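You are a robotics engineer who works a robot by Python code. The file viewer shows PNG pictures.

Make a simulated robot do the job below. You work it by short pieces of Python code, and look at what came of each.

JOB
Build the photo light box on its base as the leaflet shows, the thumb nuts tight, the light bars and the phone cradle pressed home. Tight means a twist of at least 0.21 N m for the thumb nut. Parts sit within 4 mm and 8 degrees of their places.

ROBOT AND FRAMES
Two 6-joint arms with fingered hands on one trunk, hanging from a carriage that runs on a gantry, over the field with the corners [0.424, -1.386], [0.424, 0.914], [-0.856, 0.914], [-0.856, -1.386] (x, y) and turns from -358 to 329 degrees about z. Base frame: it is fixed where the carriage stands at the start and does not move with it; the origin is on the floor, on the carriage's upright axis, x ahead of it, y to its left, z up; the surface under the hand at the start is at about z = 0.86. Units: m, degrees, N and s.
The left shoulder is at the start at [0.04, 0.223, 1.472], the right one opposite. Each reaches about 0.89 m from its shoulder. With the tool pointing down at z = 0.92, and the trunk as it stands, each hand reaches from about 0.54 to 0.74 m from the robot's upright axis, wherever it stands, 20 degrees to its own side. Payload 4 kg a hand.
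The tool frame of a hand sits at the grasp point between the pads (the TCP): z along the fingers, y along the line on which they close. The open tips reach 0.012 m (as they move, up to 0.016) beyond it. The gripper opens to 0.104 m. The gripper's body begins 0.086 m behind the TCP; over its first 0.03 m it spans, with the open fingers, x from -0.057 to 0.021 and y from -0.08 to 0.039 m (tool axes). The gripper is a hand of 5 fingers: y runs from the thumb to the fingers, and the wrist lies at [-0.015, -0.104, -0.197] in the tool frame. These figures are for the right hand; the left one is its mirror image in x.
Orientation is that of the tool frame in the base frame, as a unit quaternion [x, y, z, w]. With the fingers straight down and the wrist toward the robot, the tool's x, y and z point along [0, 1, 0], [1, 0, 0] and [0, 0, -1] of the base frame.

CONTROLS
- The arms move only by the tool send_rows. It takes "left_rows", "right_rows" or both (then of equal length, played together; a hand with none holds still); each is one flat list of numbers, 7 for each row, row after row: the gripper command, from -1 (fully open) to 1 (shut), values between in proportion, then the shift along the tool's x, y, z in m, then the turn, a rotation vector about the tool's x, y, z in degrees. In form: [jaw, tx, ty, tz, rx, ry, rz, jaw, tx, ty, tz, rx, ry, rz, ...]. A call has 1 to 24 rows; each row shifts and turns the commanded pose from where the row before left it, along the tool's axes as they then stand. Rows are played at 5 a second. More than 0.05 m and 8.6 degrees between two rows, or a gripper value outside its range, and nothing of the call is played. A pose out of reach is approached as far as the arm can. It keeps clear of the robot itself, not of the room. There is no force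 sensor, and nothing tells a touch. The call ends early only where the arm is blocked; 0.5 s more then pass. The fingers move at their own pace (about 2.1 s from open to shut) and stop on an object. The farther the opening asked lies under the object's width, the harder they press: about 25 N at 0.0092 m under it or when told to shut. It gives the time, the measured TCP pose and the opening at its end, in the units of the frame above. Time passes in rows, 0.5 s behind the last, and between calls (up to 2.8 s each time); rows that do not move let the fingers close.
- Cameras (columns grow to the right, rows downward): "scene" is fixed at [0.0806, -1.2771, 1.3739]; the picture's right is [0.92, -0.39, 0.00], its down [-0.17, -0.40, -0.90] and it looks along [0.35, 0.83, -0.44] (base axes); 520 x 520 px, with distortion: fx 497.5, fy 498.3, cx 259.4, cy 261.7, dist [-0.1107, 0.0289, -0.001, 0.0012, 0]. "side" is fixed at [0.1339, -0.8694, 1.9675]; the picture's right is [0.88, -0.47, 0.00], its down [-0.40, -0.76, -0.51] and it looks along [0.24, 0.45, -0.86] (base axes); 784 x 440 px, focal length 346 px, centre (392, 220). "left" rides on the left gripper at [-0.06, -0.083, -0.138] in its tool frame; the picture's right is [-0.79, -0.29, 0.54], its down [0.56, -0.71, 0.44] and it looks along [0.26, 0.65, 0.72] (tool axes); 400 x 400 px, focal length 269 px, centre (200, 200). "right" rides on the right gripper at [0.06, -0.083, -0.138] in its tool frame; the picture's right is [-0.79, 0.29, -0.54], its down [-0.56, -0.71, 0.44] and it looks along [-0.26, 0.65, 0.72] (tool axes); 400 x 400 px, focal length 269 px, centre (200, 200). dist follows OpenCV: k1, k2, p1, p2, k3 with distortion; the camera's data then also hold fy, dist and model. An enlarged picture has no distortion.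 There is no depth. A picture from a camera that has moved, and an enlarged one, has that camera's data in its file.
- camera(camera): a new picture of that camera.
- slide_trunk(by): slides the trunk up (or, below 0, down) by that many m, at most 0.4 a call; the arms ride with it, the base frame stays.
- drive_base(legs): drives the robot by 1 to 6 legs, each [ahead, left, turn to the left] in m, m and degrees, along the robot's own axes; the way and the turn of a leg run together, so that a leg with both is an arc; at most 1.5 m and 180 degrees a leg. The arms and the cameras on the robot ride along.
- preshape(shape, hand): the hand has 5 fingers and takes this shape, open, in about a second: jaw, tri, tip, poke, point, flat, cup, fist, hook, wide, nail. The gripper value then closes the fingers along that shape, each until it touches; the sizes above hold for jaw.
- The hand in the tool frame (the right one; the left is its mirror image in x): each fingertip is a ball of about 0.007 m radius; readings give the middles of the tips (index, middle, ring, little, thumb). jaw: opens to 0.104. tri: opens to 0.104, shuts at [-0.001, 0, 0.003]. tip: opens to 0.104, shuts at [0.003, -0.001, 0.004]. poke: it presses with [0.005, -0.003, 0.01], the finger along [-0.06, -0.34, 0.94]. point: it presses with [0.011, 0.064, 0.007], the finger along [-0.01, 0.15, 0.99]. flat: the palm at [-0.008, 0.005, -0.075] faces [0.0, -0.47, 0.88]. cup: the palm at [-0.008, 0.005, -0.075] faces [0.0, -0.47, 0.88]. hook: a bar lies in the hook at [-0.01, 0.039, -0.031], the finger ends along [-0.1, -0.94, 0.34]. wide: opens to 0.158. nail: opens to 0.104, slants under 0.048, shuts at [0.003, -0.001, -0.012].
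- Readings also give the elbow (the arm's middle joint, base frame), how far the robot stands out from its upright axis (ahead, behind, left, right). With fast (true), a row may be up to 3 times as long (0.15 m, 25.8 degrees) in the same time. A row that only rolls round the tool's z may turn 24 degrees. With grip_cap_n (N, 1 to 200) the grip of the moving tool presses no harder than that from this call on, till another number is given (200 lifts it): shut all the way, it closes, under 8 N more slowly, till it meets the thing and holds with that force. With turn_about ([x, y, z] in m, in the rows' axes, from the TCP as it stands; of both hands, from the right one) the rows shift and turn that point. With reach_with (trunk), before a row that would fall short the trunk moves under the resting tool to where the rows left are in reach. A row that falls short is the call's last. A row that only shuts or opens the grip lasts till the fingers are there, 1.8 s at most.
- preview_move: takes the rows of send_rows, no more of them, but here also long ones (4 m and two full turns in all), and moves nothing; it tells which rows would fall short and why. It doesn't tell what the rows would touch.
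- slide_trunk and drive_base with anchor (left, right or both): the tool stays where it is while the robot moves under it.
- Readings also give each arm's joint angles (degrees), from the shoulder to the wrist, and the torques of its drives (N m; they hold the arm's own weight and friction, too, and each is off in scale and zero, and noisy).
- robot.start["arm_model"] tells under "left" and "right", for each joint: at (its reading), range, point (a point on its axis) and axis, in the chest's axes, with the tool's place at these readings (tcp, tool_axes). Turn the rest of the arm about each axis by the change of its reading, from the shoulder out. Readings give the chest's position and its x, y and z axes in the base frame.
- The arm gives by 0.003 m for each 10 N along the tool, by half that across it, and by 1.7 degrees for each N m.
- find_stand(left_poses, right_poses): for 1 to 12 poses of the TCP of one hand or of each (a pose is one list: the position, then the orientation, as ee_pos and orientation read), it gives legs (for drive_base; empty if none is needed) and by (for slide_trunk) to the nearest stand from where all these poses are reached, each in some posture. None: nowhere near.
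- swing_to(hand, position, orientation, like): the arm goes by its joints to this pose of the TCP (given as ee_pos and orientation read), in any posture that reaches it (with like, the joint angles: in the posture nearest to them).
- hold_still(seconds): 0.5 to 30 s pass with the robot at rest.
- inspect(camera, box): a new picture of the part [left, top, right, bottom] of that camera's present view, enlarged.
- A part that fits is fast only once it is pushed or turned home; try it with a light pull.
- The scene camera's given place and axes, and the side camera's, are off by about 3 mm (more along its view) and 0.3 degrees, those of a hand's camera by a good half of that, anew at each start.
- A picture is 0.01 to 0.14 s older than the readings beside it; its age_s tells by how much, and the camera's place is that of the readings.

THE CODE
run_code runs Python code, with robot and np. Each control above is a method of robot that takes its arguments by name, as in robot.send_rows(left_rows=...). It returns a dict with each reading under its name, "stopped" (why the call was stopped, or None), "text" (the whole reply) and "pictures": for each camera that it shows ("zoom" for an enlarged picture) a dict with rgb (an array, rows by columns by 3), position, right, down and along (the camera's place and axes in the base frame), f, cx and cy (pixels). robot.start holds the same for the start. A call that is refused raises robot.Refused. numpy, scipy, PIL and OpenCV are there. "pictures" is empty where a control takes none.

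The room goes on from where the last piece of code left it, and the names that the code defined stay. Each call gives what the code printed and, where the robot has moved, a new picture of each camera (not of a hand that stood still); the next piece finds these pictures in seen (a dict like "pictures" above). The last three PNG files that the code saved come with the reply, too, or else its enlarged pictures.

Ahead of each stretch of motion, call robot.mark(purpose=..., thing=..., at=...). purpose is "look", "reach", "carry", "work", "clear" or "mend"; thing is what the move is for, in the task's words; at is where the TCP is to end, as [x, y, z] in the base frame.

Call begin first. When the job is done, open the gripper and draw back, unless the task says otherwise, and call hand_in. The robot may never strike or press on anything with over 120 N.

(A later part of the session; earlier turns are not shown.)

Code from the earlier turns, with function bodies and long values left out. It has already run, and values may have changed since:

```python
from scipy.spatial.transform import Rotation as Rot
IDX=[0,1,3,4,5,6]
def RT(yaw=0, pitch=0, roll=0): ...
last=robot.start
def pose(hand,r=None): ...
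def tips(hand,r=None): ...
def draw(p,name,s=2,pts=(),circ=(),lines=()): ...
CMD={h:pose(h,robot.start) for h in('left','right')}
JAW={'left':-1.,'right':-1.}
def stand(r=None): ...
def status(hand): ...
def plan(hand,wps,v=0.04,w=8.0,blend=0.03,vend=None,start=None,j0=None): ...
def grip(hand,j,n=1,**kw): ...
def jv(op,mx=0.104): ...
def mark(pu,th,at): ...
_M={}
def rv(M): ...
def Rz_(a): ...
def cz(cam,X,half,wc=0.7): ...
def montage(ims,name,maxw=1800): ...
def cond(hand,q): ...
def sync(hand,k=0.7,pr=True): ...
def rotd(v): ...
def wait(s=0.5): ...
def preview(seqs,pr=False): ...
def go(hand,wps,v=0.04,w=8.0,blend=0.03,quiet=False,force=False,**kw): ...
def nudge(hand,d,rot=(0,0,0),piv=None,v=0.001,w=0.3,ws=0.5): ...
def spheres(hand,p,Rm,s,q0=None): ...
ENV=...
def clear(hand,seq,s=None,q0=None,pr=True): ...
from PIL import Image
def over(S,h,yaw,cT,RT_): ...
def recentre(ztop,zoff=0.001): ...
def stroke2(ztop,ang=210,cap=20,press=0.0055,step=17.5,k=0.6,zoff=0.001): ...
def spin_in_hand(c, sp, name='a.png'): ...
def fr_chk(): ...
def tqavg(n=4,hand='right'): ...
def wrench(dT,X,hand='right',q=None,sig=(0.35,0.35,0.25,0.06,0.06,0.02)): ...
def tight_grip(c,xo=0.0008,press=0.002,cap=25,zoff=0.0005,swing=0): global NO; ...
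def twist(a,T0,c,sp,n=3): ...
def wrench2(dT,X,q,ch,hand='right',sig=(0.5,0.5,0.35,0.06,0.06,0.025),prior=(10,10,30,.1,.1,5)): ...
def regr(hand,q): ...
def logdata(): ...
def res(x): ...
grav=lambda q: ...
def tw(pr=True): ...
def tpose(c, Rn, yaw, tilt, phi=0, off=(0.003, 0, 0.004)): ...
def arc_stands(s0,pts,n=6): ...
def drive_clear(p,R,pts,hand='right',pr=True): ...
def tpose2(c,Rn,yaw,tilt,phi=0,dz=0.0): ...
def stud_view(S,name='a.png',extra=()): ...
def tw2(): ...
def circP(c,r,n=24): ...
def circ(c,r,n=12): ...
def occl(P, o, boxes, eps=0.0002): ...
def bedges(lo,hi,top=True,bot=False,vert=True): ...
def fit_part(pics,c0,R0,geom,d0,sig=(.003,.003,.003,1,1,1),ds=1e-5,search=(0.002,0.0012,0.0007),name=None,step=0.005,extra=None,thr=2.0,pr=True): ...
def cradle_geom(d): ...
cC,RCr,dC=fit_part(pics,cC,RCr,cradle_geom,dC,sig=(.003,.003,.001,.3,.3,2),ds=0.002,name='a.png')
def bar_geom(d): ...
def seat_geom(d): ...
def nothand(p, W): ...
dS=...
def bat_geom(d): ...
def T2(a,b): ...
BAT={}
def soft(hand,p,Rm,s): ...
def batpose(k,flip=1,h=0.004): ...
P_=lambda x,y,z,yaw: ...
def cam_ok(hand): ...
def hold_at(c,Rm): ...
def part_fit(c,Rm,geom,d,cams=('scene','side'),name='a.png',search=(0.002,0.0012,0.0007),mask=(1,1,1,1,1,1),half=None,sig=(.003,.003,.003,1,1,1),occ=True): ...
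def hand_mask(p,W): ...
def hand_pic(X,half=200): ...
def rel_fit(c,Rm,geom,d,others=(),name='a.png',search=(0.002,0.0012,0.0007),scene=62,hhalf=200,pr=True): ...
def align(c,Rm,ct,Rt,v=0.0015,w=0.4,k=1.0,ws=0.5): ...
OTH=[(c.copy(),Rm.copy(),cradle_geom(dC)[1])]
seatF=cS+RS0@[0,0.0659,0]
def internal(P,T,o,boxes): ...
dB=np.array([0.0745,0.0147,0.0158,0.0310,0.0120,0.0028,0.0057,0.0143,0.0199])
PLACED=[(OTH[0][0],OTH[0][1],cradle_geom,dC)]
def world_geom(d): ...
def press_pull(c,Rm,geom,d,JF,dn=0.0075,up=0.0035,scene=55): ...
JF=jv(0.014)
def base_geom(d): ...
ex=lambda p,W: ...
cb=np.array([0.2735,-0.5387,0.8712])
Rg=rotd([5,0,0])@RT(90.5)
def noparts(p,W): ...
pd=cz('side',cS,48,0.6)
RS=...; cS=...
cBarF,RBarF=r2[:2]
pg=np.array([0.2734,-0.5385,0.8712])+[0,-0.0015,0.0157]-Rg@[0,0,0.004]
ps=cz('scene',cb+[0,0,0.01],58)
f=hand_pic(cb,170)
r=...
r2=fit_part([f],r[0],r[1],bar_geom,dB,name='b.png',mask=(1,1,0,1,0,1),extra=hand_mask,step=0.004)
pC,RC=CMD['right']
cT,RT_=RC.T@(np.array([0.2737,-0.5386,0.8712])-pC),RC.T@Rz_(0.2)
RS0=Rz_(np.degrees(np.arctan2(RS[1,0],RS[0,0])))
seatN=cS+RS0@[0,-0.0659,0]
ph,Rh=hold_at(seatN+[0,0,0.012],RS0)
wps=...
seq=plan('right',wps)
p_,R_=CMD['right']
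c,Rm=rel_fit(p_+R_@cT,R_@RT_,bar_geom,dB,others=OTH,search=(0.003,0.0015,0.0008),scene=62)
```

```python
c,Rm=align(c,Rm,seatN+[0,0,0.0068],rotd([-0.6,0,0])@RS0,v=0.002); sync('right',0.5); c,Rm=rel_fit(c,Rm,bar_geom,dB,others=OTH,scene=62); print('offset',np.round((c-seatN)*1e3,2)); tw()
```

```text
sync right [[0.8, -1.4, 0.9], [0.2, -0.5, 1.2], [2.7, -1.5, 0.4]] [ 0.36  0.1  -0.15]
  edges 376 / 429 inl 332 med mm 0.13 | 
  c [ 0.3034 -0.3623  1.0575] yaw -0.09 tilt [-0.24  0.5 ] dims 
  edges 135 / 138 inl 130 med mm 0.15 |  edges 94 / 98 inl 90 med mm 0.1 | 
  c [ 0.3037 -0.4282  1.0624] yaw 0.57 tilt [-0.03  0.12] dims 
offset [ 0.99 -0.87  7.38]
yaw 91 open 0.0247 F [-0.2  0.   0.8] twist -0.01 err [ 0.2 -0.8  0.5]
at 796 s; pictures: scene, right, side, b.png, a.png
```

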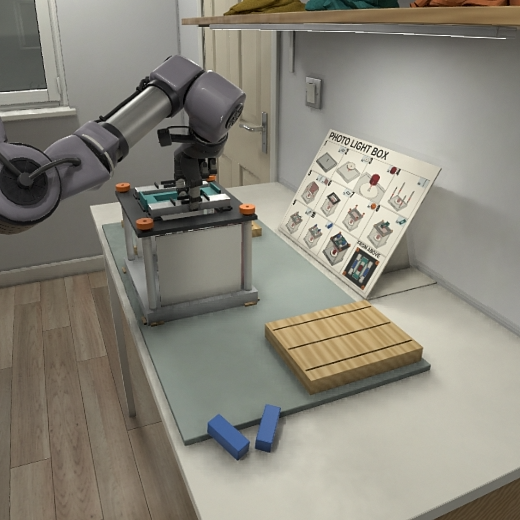

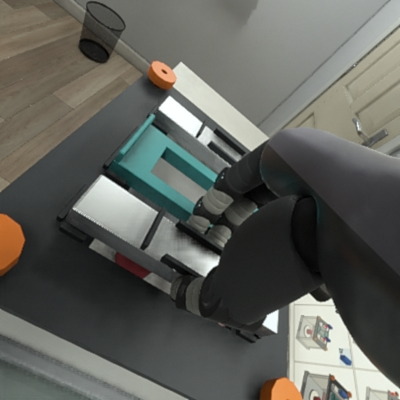

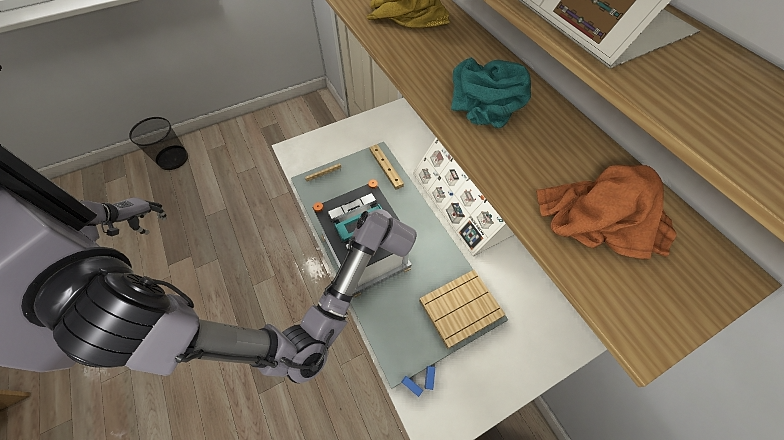

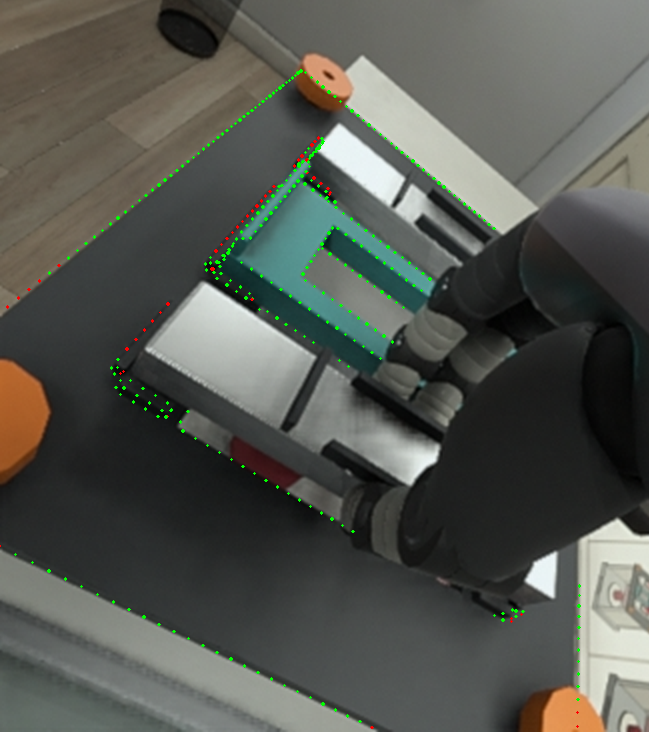

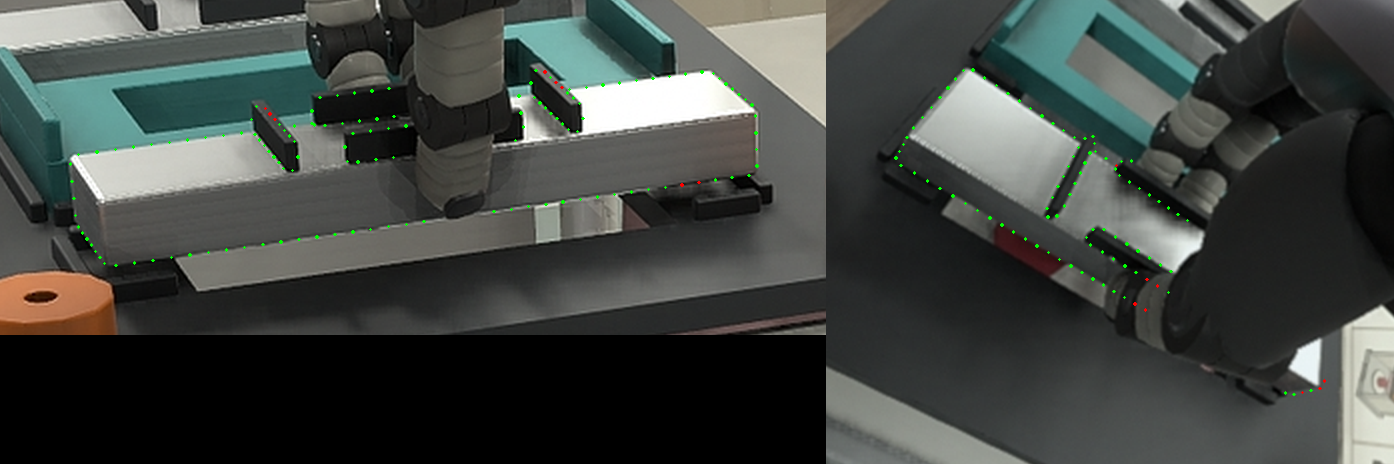

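```python
p_,R_=CMD['right']; D=rotd([0,0,-0.45]); p1=c+D@(p_-c)+[-0.0009,0.0008,-0.001]; d=np.array([0,0,-0.0068])
go('right',[(p1,D@R_,JAW['right'],0.001),(p1+d,D@R_,JAW['right'],0.002)],blend=0.0003,quiet=True); wait(0.5); tw()
c,Rm=rel_fit(seatN+[0,0,0.0003],RS0,bar_geom,dB,others=OTH,scene=62,search=(0.003,0.0015,0.0008)); print('offset',np.round((c-seatN)*1e3,2))
```

```text
yaw 90 open 0.0232 F [-0.4 -0.2 -1.3] twist 0.02 err [-0.2  0.4  0.6]
  edges 391 / 443 inl 319 med mm 0.15 | 
  c [ 0.3029 -0.3617  1.0565] yaw -0.26 tilt [0.09 0.25] dims 
  edges 131 / 140 inl 117 med mm 0.13 |  edges 96 / 98 inl 89 med mm 0.12 | 
  c [ 0.3029 -0.4268  1.0552] yaw 0.78 tilt [0.27 1.04] dims 
offset [0.2  0.43 0.17]
at 798 s; pictures: scene, right, side, b.png, a.png
```

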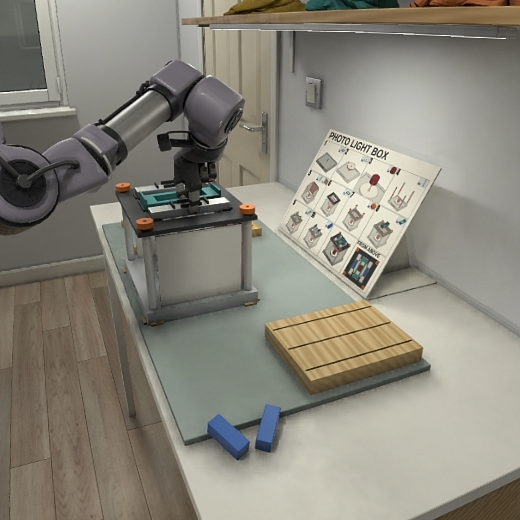

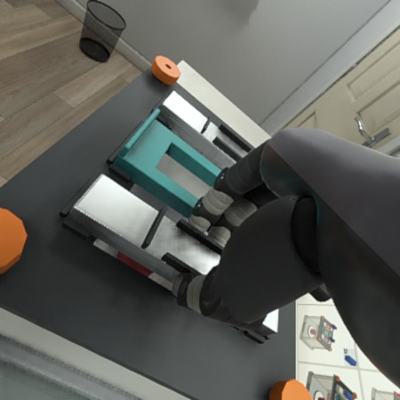

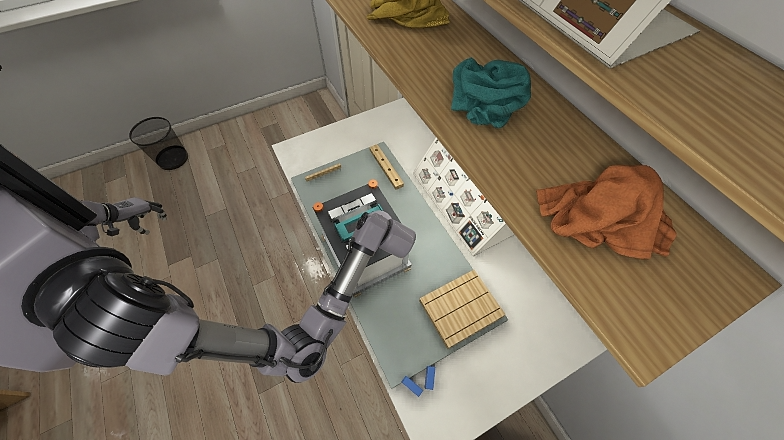

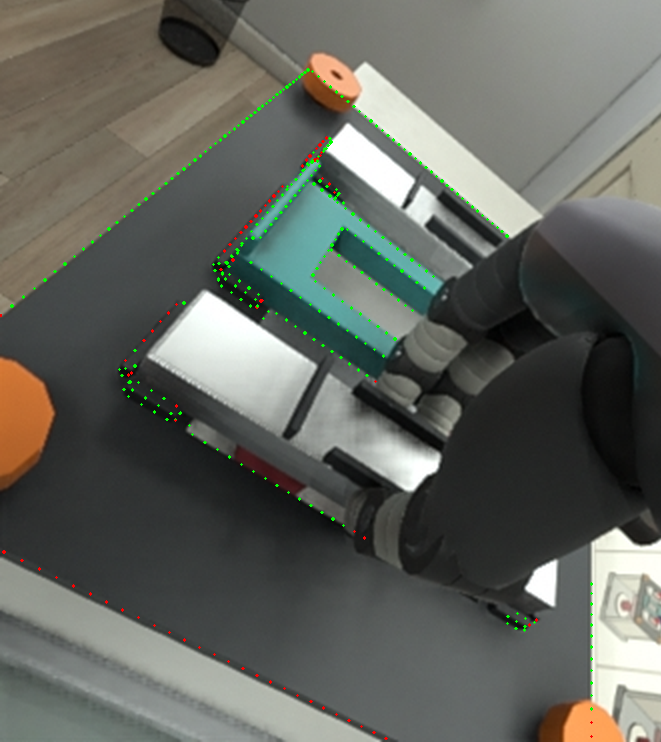

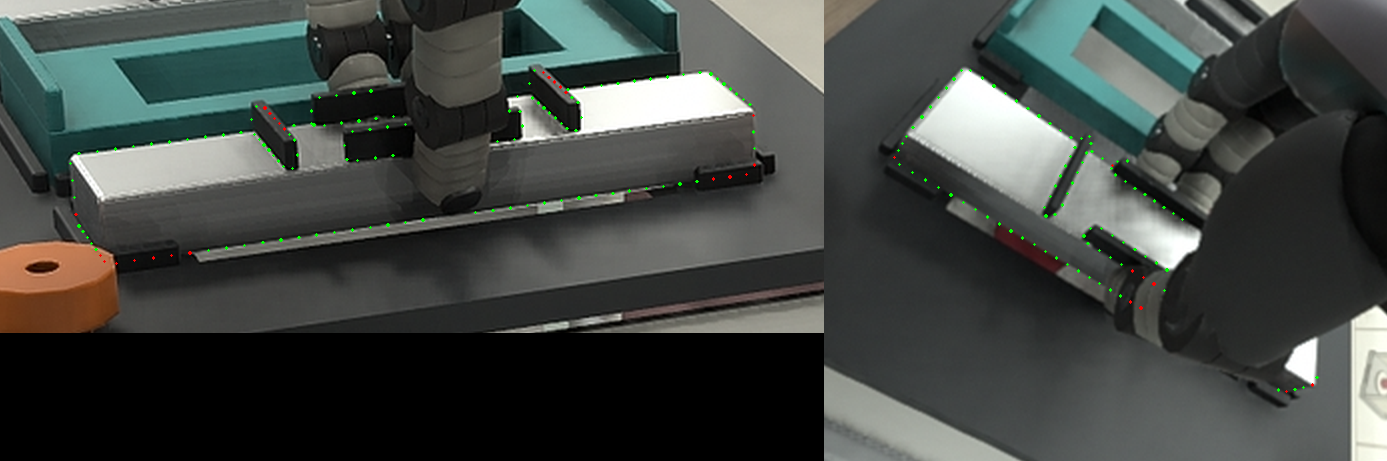

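```python
r=press_pull(c,Rm,bar_geom,dB,JF,dn=0.008,up=0.003,scene=62)
```

```text
yaw 90 open 0.0226 F [  4.6   2.  -16.5] twist 0.01 err [ 1.6 -1.4  6.2]
[[0.0065, 0.0181, 0.0033], [-0.0102, 0.0177, 0.0025], [-0.0265, -0.0054, -0.0663], [-0.043, -0.0075, -0.0708], [0.0003, -0.0171, 0.0017]]
  edges 171 / 182 inl 162 med mm 0.11 | 
  c [ 0.3032 -0.4268  1.0552] yaw 0.78 tilt [0.29 1.04] dims 
yaw 90 open 0.0212 F [-1.8 -0.3  7.5] twist -0.04 err [ 1.3  0.7 -2.3]
[[0.0067, 0.0185, 0.0043], [-0.0104, 0.0186, 0.0032], [-0.0265, -0.0054, -0.0663], [-0.043, -0.0075, -0.0708], [-0.0012, -0.0172, 0.0014]] [ 0.3041 -0.4269  1.0734] 1.0709
  edges 182 / 195 inl 165 med mm 0.13 | 
  c [ 0.3028 -0.4268  1.0553] yaw 0.78 tilt [0.27 1.04] dims
at 801 s; pictures: scene, side, a.png
```

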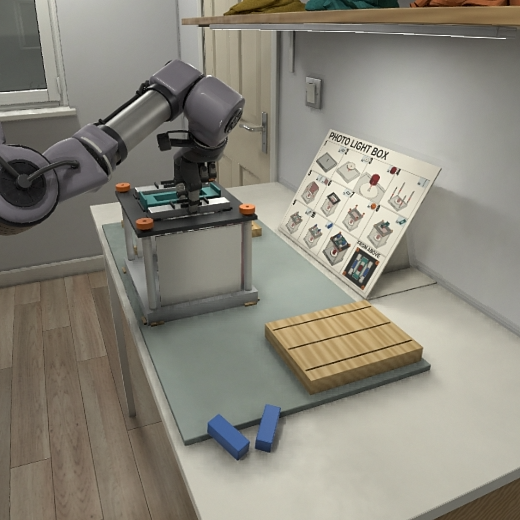

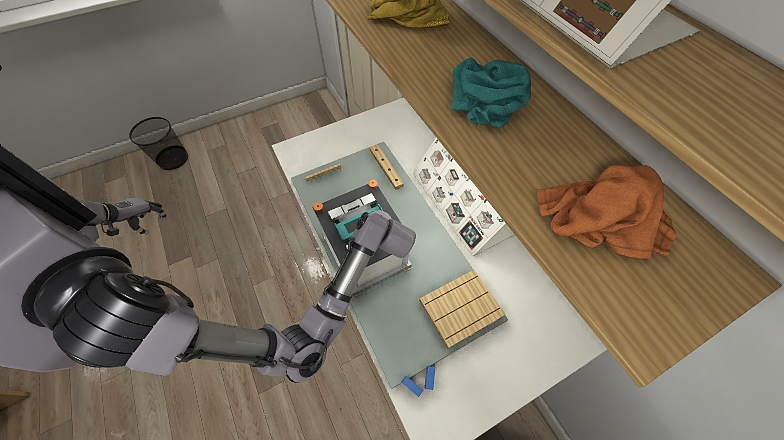

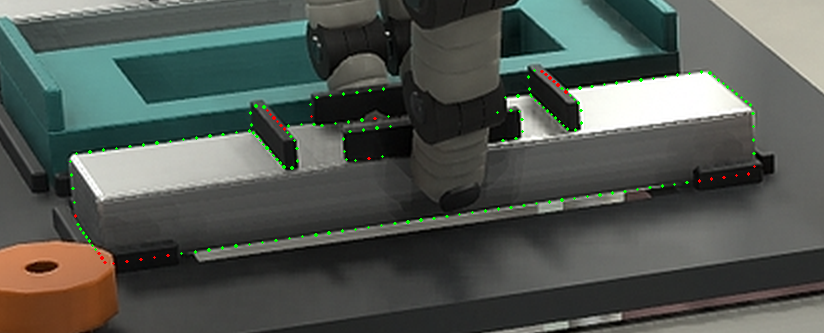

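```python
import time, inspect as _i
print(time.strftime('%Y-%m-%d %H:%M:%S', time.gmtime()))
status()
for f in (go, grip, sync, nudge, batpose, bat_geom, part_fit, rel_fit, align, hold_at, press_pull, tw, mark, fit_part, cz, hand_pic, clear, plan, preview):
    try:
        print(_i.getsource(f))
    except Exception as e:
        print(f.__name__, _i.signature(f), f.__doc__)
print(BAT)
```

```text
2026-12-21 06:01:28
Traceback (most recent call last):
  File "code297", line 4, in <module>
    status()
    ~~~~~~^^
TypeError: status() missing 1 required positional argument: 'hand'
at 801 s; pictures: none, as the robot has not moved
```

```python
status('right')
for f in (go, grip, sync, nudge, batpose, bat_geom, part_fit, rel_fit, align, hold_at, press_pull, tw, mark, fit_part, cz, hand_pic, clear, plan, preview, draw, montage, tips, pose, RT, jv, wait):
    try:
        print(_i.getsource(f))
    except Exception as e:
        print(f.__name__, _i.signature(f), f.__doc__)
print(BAT)
print(CMD, JAW)
```

```text
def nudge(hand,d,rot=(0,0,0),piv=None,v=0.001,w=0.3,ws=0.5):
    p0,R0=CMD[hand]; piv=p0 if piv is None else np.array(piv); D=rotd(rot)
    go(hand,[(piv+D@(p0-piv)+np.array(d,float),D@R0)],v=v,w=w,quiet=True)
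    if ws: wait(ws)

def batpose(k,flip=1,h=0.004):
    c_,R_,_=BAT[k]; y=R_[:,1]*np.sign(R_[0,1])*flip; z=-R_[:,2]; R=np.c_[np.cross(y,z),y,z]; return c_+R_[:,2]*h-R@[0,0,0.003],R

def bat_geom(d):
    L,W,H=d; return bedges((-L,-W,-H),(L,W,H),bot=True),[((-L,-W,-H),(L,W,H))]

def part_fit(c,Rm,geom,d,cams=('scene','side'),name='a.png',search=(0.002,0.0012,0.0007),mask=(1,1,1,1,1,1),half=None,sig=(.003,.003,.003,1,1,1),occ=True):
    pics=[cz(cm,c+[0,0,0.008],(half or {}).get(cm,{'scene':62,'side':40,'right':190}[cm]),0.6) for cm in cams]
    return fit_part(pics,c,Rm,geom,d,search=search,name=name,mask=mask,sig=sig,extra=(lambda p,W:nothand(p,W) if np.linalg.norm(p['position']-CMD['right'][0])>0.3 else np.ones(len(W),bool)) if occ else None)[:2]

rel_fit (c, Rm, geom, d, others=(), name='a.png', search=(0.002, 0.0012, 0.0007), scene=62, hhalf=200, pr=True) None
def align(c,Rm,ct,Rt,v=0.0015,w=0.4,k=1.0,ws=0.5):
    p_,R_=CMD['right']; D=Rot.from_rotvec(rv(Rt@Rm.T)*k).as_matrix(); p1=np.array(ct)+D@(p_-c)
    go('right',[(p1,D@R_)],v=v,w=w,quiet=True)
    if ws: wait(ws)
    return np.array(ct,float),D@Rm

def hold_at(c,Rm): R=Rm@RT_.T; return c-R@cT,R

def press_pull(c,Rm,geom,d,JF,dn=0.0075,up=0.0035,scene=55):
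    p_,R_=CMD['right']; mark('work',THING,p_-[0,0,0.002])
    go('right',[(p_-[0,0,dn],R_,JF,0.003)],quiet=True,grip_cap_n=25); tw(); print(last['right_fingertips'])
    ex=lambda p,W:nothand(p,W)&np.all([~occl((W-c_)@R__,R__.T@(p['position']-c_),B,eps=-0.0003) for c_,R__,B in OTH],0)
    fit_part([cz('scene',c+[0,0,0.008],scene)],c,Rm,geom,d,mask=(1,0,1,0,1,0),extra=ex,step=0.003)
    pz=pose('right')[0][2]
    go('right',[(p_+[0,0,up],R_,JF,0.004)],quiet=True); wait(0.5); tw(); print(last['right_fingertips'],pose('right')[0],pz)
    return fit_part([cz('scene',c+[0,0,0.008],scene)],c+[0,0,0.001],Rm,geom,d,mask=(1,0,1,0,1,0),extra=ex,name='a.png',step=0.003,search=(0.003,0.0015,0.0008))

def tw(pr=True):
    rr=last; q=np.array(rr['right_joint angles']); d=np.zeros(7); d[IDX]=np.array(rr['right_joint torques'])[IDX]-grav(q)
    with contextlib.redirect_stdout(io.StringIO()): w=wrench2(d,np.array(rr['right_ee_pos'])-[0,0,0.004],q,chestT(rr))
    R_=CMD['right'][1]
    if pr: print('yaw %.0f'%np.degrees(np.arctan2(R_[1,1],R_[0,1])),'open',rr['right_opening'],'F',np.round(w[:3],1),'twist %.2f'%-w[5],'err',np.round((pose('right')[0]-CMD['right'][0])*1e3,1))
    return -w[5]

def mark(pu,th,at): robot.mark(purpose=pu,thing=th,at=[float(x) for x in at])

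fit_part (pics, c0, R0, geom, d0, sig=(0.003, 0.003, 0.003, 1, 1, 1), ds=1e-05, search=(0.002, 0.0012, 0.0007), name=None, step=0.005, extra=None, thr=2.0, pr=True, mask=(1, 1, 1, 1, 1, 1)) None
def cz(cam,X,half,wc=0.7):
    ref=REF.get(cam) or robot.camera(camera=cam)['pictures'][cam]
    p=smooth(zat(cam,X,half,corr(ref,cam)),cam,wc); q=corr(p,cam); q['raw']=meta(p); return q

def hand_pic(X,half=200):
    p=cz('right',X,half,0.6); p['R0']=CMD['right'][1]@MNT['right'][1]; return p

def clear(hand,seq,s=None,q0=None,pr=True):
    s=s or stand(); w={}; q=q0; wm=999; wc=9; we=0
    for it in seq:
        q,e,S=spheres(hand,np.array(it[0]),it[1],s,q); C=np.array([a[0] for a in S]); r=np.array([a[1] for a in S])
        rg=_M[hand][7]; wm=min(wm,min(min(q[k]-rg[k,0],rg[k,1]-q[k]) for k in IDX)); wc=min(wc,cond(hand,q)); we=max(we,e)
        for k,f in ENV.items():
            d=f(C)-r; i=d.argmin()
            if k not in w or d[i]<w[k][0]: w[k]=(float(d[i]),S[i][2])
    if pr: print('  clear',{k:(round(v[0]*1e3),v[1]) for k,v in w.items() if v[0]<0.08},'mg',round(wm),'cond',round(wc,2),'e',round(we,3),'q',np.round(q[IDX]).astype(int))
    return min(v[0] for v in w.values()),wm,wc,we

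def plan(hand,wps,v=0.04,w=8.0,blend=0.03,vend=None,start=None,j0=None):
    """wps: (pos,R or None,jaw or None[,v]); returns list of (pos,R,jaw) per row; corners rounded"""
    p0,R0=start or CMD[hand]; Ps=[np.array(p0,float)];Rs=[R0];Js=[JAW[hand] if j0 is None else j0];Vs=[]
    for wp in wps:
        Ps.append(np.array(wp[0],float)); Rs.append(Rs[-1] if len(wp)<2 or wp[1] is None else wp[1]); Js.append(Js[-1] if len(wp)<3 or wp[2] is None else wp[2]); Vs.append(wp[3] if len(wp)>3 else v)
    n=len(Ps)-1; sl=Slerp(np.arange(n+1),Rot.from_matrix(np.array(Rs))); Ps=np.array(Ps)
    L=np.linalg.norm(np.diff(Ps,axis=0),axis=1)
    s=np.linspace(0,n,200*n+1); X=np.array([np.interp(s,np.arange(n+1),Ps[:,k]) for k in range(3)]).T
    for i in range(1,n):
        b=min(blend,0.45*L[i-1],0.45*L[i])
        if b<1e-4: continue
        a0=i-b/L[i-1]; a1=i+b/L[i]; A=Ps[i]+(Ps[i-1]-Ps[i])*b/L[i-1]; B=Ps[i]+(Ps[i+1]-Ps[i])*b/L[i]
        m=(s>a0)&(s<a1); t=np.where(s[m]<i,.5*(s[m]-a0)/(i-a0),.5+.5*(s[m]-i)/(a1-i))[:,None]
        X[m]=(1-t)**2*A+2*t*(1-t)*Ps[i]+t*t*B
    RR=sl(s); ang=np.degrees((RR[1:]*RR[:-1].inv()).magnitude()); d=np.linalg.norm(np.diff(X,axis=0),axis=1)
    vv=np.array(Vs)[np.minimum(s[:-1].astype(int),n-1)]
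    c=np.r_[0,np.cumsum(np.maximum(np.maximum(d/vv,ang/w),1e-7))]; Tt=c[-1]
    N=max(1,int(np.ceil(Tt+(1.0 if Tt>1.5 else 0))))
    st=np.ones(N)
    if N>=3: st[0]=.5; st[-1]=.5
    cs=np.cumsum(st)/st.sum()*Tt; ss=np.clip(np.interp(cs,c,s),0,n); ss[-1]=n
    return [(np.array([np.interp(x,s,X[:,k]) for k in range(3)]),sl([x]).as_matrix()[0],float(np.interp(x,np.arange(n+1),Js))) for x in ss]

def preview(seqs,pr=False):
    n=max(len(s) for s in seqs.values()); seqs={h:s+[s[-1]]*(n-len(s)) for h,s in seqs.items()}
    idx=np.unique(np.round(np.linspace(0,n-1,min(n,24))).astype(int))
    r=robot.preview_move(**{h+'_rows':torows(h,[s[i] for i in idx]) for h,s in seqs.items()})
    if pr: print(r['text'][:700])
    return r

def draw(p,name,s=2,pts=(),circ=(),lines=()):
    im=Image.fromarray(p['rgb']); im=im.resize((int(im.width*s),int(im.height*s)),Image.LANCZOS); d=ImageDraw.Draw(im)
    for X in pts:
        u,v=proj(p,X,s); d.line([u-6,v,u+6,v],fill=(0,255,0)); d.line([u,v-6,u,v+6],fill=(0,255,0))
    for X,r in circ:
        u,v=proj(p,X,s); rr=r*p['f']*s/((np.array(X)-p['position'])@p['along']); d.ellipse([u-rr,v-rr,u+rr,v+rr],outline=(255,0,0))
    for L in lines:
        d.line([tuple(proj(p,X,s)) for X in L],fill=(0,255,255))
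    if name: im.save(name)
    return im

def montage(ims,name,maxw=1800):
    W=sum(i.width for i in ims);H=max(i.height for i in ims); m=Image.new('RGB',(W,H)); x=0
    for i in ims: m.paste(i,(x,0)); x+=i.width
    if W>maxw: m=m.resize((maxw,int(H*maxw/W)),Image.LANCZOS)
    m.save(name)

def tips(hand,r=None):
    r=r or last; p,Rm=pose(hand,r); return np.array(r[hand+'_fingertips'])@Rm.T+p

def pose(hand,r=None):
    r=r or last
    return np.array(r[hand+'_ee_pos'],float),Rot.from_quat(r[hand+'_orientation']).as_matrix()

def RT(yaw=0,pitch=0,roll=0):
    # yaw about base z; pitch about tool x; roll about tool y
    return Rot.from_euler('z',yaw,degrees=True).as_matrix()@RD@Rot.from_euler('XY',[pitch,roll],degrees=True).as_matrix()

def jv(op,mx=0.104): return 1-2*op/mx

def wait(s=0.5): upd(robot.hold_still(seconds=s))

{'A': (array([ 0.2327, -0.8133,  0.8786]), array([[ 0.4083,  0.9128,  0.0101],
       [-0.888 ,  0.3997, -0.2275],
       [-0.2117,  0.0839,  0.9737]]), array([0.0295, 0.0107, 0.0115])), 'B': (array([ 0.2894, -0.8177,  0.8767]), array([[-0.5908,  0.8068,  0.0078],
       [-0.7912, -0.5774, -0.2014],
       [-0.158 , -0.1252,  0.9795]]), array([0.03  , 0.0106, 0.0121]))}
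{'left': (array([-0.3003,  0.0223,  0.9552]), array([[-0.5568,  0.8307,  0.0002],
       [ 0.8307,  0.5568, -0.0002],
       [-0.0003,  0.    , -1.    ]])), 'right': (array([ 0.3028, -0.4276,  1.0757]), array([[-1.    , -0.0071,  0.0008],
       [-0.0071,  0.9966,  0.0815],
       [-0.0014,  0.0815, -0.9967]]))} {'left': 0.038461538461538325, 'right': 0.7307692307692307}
at 801 s; pictures: none, as the robot has not moved
```

```python
p_,R_=CMD['right']
mark('clear','near light bar',[p_[0],p_[1],1.125])
go('right',[(p_-[0,0,0.0028],R_,None,0.003)],quiet=True); tw()
grip('right',jv(0.036),1,grip_cap_n=200); sync('right')
print(last['right_opening'],last['right_fingertips']); tw()
p_,R_=CMD['right']
go('right',[(p_+[0,0,0.02],R_,None,0.01),([p_[0],p_[1]-0.005,1.13],R_,None,0.02)],quiet=True)
status('right')
```

```text
yaw 90 open 0.0219 F [-0.9  0.   0.6] twist 0.04 err [ 1.6  0.8 -0.1]
right pos [ 0.3022 -0.4277  1.0734] err mm [-0.6 -0.1  0.5] rot err [0.02 0.05 0.28] open 0.0379 | stop None t 803.1
  q [13.7, 24.9, 0.0, 99.2, 60.5, -87.1, -51.7] tq [12.94, 7.16, 0.19, 7.0, -0.04, 0.46, 0.03] chest [-0.2795, -0.4091, 1.499]
sync right [[-0.6, -0.1, 0.5], [-0.6, 0.1, -0.1], [0.3, -0.5, -0.2]] [0.11 0.04 0.34]
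0.0379 [[0.0088, 0.0246, 0.0045], [-0.0105, 0.025, 0.0048], [-0.0262, -0.0081, -0.0561], [-0.0417, -0.0105, -0.062], [-0.0012, -0.0257, 0.0012]]
yaw 91 open 0.0379 F [-0.1 -0.2  0.5] twist 0.00 err [-0.4  0.   0.4]
right pos [ 0.3019 -0.431   1.1289] err mm [-0.7  1.7 -1.1] rot err [-0.05 -0.09  0.04] open 0.0379 | stop None t 804.5
  q [15.3, 29.4, 0.0, 106.2, 64.9, -90.7, -44.1] tq [13.11, 8.0, 0.27, 6.2, -0.02, 0.46, 0.06] chest [-0.2794, -0.409, 1.499]
at 804 s; pictures: scene, right, side
```

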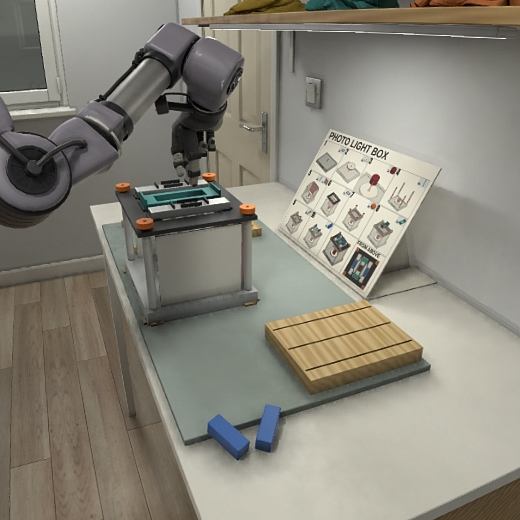

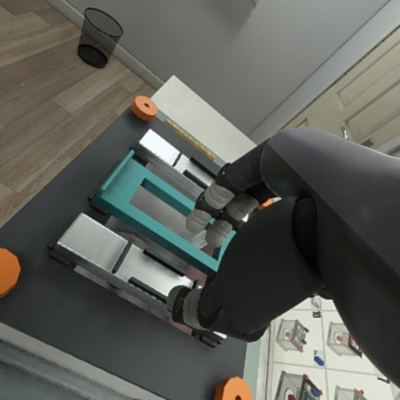

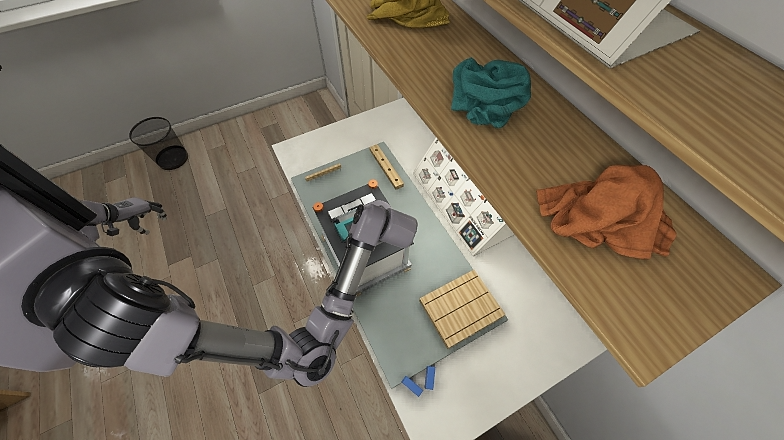

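```python
a=robot.inspect(camera='scene',box=[315,215,400,300])['pictures']['zoom']
b=robot.inspect(camera='scene',box=[200,390,290,480])['pictures']['zoom']
c=robot.inspect(camera='scene',box=[110,140,260,290])['pictures']['zoom']
Image.fromarray(a['rgb']).resize((900,900),Image.LANCZOS).save('a.png')
Image.fromarray(b['rgb']).resize((700,700),Image.LANCZOS).save('b.png')
Image.fromarray(c['rgb']).resize((900,900),Image.LANCZOS).save('c.png')
```

```text
at 804 s; pictures: a.png, b.png, c.png
```

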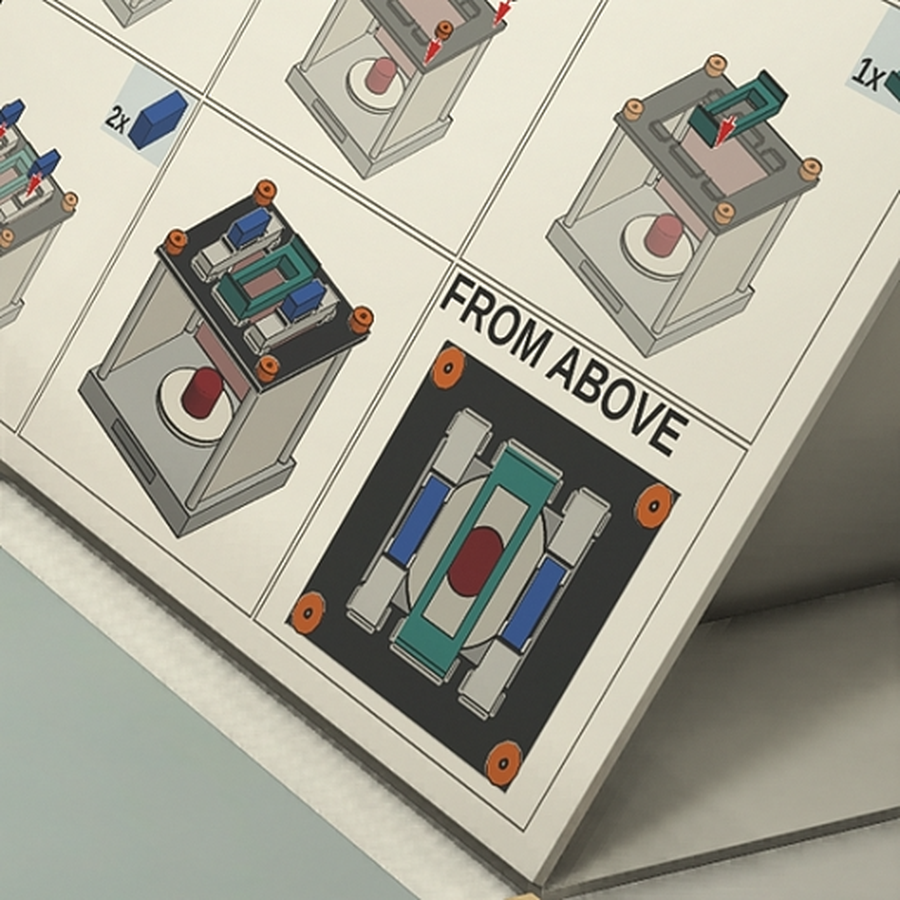

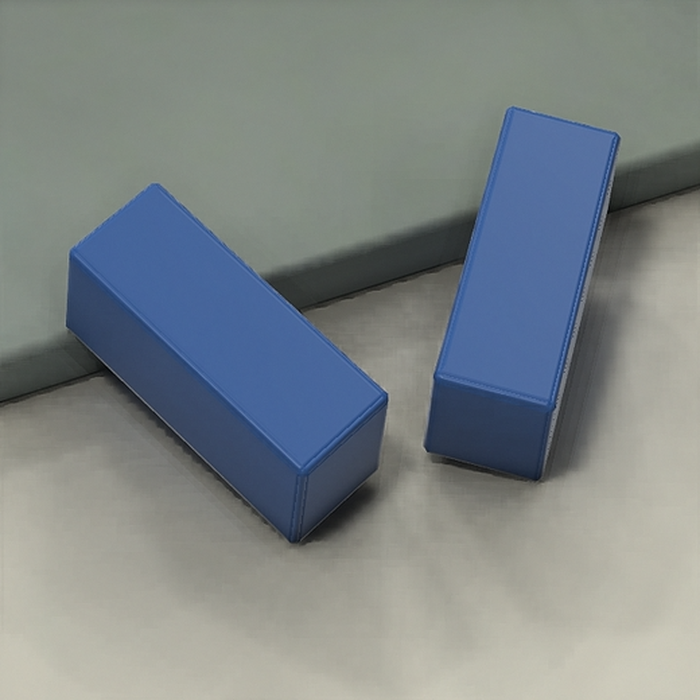

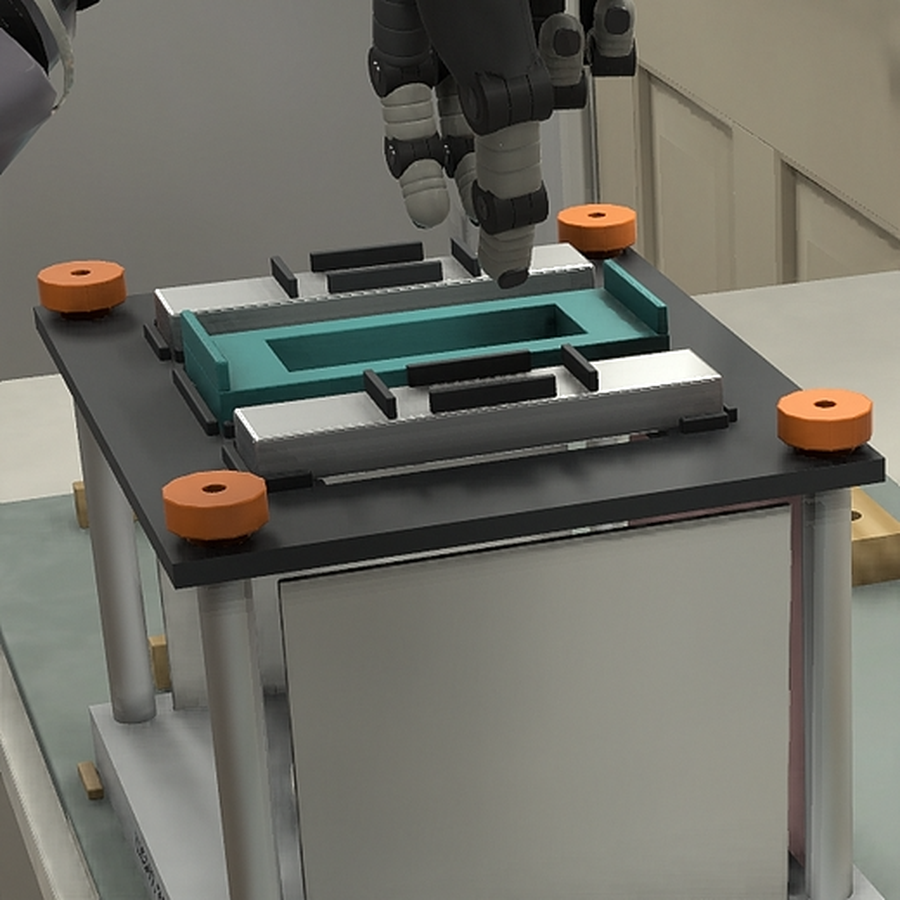

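```python
bat_geom.sil=slice(0,None)
for k in 'AB':
    c_,R_,d_=BAT[k]
    pics=[cz('scene',c_,45,0.6),cz('side',c_,24,0.6)]
    c1,R1,d1=fit_part(pics,c_,R_,bat_geom,np.array([0.030,0.011,0.012]),name='a.png' if k=='A' else 'b.png',step=0.003)
    print(k,c1,np.round((c1-c_)*1e3,1),np.round(np.degrees(rv(R1@R_.T)),1),d1)
def batpose2(c_,R_,flip=1,h=0.005,tilt=4.7):
    y=R_[:,1]*np.sign(R_[0,1])*flip; z=-R_[:,2]; R=np.c_[np.cross(y,z),y,z]@Rot.from_euler('x',-tilt,degrees=True).as_matrix()
    return c_+R_[:,2]*h-R@[0,0,0.003],R
print(CMD['right'][1])
for k in 'BA':
  for fl in (1,-1):
    p,R=batpose2(*BAT[k][:2],flip=fl); print(k,fl,p,np.round(R[:,1],3),'yaw',np.degrees(np.arctan2(R[1,1],R[0,1])))
    clear('right',[(p+[0,0,0.1],R),(p,R)],q0=np.array(last['right_joint angles']))
print(list(ENV))
print(cBarF,seatN,seatF)
```

```text
edges 56 / 70 inl 40 med mm 0.14 |  edges 81 / 81 inl 81 med mm 0.09 | 
  c [ 0.2328 -0.8129  0.8774] yaw -65.24 tilt [ -0.64 -12.72] dims 
A [ 0.2328 -0.8129  0.8774] [ 0.1  0.3 -1.3] [-0.3 -1.2 -0.1] [0.03  0.011 0.012]
  edges 75 / 75 inl 72 med mm 0.14 |  edges 80 / 80 inl 74 med mm 0.22 | 
  c [ 0.2893 -0.8176  0.8767] yaw -126.23 tilt [  0.28 -11.32] dims 
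B [ 0.2893 -0.8176  0.8767] [-0.   0.1 -0. ] [-0.2 -0.3  0.5] [0.03  0.011 0.012]
[[-0.9999 -0.0113 -0.    ]
 [-0.0113  0.9965  0.0829]
 [-0.0009  0.0828 -0.9966]]
B 1 [ 0.2892 -0.8191  0.8846] [ 0.805 -0.592 -0.045] yaw -36.34141980453127
  clear {'table': (37, 'kn')} mg 26 cond 0.17 e 0.0 q [-21  39  72   4 -34  85]
B -1 [ 0.2896 -0.8194  0.8845] [-0.803  0.559  0.205] yaw 145.17083746796757
  clear {'rack': (74, 'kn'), 'table': (41, 'thumb')} mg -33 cond 0.05 e 2.743 q [  37   35    7   26 -129 -205]
A 1 [ 0.2325 -0.8152  0.8864] [0.911 0.38  0.163] yaw 22.634853813434653
  clear {'table': (41, 'kn')} mg -43 cond 0.1 e 0.853 q [-27  55  60 147 -29 -84]
A -1 [ 0.233  -0.815   0.8864] [-0.909 -0.417 -0.004] yaw -155.35699328960257
  clear {'table': (49, 'kn')} mg -50 cond 0.09 e 1.062 q [  41   33   -4   16  -84 -222]
['box', 'shelf', 'rack', 'table', 'leaf']
[ 0.3026 -0.2952  1.055 ] [ 0.3027 -0.4273  1.055 ] [ 0.3027 -0.2954  1.055 ]
at 804 s; pictures: a.png, b.png
```

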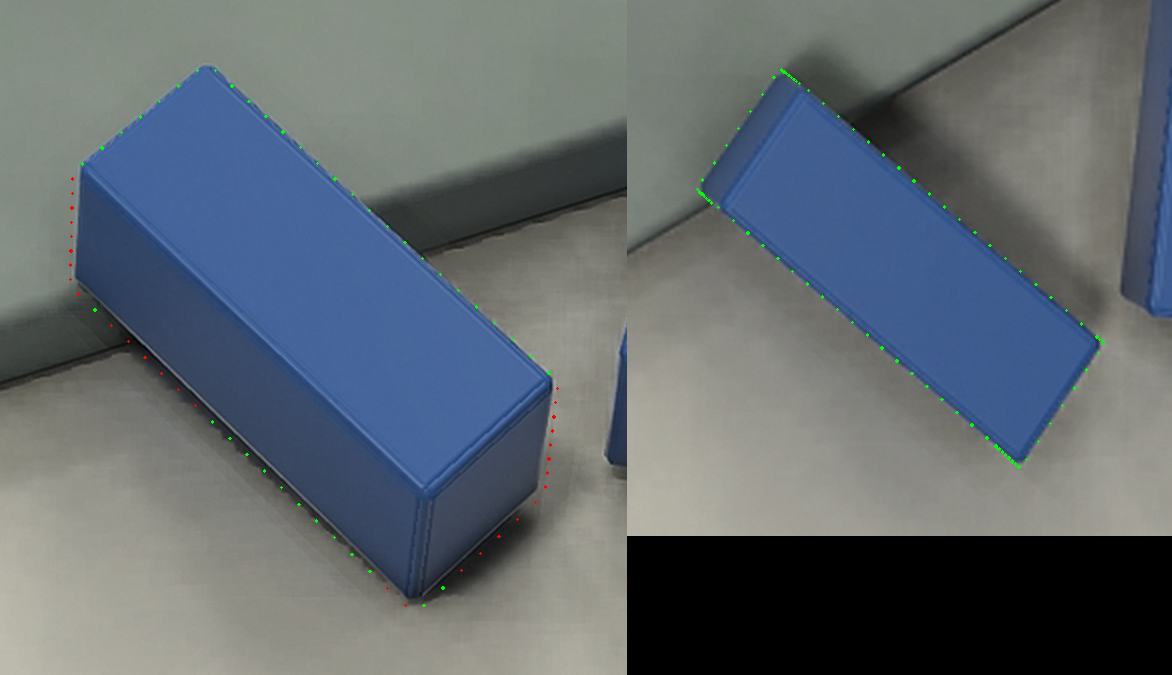

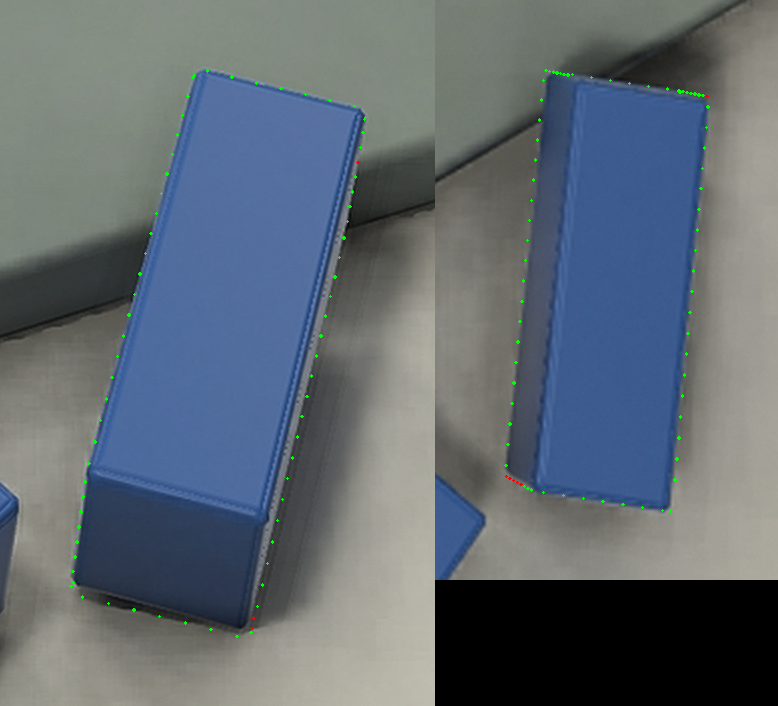

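```python
dP=np.array([0.030,0.0108,0.012])
BAT['B']=(np.array([0.2893,-0.8176,0.8767]),R1,dP)
pB,RB_=batpose2(*BAT['B'][:2])
p0,R0_=CMD['right']
def slr(Ra,Rb,t): return Rot.from_rotvec(rv(Rb@Ra.T)*t).as_matrix()@Ra
preB=pB-RB_[:,2]*0.045
W=[([0.298,-0.60,1.135],slr(R0_,RB_,0.42),jv(0.042)),(preB+[0,0.01,0.06],slr(R0_,RB_,0.95),jv(0.042)),(preB,RB_,jv(0.042),0.025)]
seq=plan('right',W,v=0.04,w=8,blend=0.05); print(len(seq))
q0=np.array(last['right_joint angles'])
clear('right',seq+[(pB,RB_,0)],q0=q0)
r=preview({'right':seq+[(pB,RB_,jv(0.042))]},pr=True)
# onward
Rpl=RT(90)@Rot.from_euler('x',-4.7,degrees=True).as_matrix(); print(Rpl)
ppl=np.array([0.3026,-0.2952,1.083+0.005])-Rpl@[0,0,0.003]
W2=[(pB+[0,0,0.05],RB_),([0.295,-0.62,1.145],slr(RB_,Rpl,0.5)),(ppl+[0,-0.02,0.05],Rpl),(ppl,Rpl)]
seq2=plan('right',W2,start=(pB,RB_)); clear('right',seq+[(pB,RB_,0)]+seq2,q0=q0)
# pack A
for tl in (4.7,2,0):
    pA,RA_=batpose2(*BAT['A'][:2],tilt=tl); preA=pA-RA_[:,2]*0.045
    W3=[(ppl+[0,0,0.05],Rpl),([0.27,-0.60,1.14],slr(Rpl,RA_,0.5)),(preA+[0,0.01,0.06],RA_),(preA,RA_),(pA,RA_)]
    seq3=plan('right',W3,start=(ppl,Rpl)); clear('right',seq3,q0=q0)
```

```text
19
  clear {'box': (79, 'kn'), 'table': (37, 'kn')} mg 5 cond 0.0 e 1.898 q [-21  39  72   3 -34  85]
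right hand would fall short: row 7, 8, 9 (row 7: the arm can't take that pose from this posture; short by 0.024 m and 8.0 degrees; another posture of the arm reaches the last pose; with reach_with the robot looks for a place from which the rows are in reach)
right fingertips at the last pose, as now bent (base frame): [[0.313, -0.827, 0.881], [0.302, -0.842, 0.878], [0.263, -0.844, 0.936], [0.251, -0.856, 0.94], [0.266, -0.805, 0.884]]
[[-1.      0.      0.    ]
 [ 0.      0.9966  0.0819]
 [ 0.      0.0819 -0.9966]]
  clear {'box': (39, 'kn'), 'table': (37, 'kn')} mg -24 cond 0.0 e 2.441 q [-74 171  96  99  37  15]
  clear {'box': (59, 'kn'), 'table': (41, 'kn')} mg -132 cond 0.0 e 2.809 q [-137  129   41  296  -68 -126]
  clear {'box': (59, 'kn'), 'table': (40, 'kn')} mg -128 cond 0.0 e 2.566 q [-135  128   41  292  -66 -124]
  clear {'box': (59, 'kn'), 'table': (40, 'kn')} mg -125 cond 0.0 e 2.505 q [-133  128   42  289  -64 -123]
at 804 s; pictures: scene, side
```

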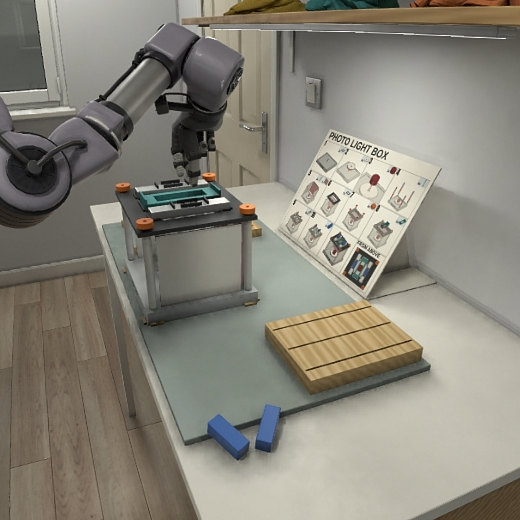

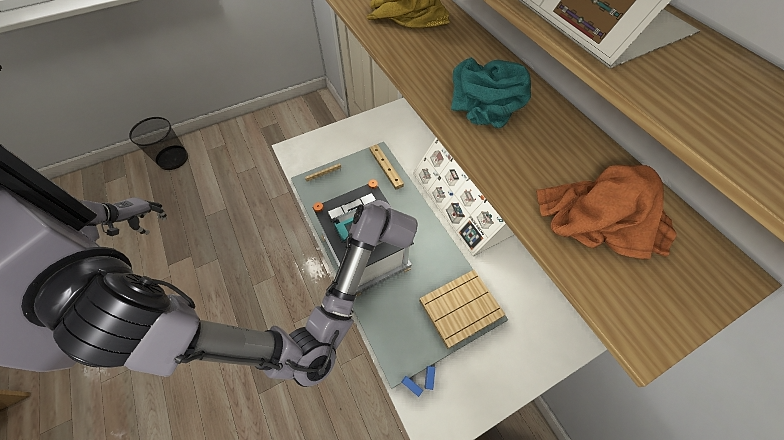

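```python
rg=_M['right'][7]; print(rg[IDX])
def trace(seq,q0,s=None,pr=True):
    s=s or stand(); q=q0; out=[]
    for it in seq:
        q,e,S=spheres('right',np.array(it[0]),it[1],s,q); mg=min(min(q[k]-rg[k,0],rg[k,1]-q[k]) for k in IDX)
        out.append((q.copy(),e,mg,cond('right',q)))
        if pr: print(np.round(it[0],3),'yaw %.0f'%np.degrees(np.arctan2(it[1][1,1],it[1][0,1])),np.round(q[IDX]).astype(int),'e %.3f mg %.0f cond %.2f'%(e,mg,out[-1][3]))
    return out
_=trace(seq,q0)
print(stand())
```

```text
[[ -66.  170.]
 [ -23.  147.]
 [   2.  144.]
 [-164.  164.]
 [-115.  115.]
 [-172.  172.]]
[ 0.302 -0.445  1.13 ] yaw 87 [ 13  33 108  66 -87 -40] e 0.000 mg 28 cond 0.33
[ 0.302 -0.469  1.131] yaw 79 [  7  39 111  67 -79 -32] e 0.000 mg 33 cond 0.29
[ 0.301 -0.494  1.132] yaw 71 [  1  46 114  68 -70 -24] e 0.000 mg 30 cond 0.25
[ 0.3   -0.518  1.133] yaw 63 [ -6  54 117  67 -59 -14] e 0.000 mg 27 cond 0.21
[ 0.3   -0.542  1.133] yaw 56 [-15  64 119  65 -47  -2] e 0.000 mg 25 cond 0.15
[ 0.299 -0.566  1.133] yaw 48 [-34  83 120  52 -23  27] e 0.000 mg 24 cond 0.00
[ 0.298 -0.589  1.13 ] yaw 40 [-35  86 123  59 -18  24] e 0.920 mg 21 cond 0.00
[ 0.297 -0.615  1.122] yaw 32 [-36  88 127  73 -13  14] e 1.669 mg 17 cond 0.01
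[ 0.296 -0.64   1.108] yaw 25 [-25  70 129  88 -31  -1] e 1.884 mg 15 cond 0.11
[ 0.294 -0.665  1.091] yaw 17 [-53  82 116  27 -17  67] e 0.982 mg 13 cond 0.00
[ 0.293 -0.69   1.074] yaw 9 [-58  82 117  32 -17  67] e 1.457 mg 8 cond 0.00
[ 0.292 -0.715  1.057] yaw 2 [-61  83 118  39 -17  67] e 1.898 mg 5 cond 0.00
[ 0.29 -0.74  1.04] yaw -6 [-56  77 103  -4 -22 113] e 0.405 mg 10 cond 0.01
[ 0.289 -0.765  1.023] yaw -14 [-56  76  99  -7 -26 123] e 0.136 mg 10 cond 0.02
[ 0.288 -0.79   1.007] yaw -22 [-51  70  97   0 -31 116] e 0.000 mg 15 cond 0.07
[ 0.287 -0.811  0.987] yaw -29 [-43  62  95   6 -36 106] e 0.000 mg 23 cond 0.15
[ 0.286 -0.82   0.965] yaw -32 [-37  55  91   7 -37  99] e 0.000 mg 29 cond 0.21
[ 0.286 -0.824  0.941] yaw -35 [-32  49  86   7 -38  94] e 0.000 mg 34 cond 0.26
[ 0.286 -0.826  0.929] yaw -36 [-29  47  83   6 -38  93] e 0.000 mg 37 cond 0.27
(-0.2794, -0.409, np.float64(28.8692823693328), 1.499)
at 804 s; pictures: none, as the robot has not moved
```

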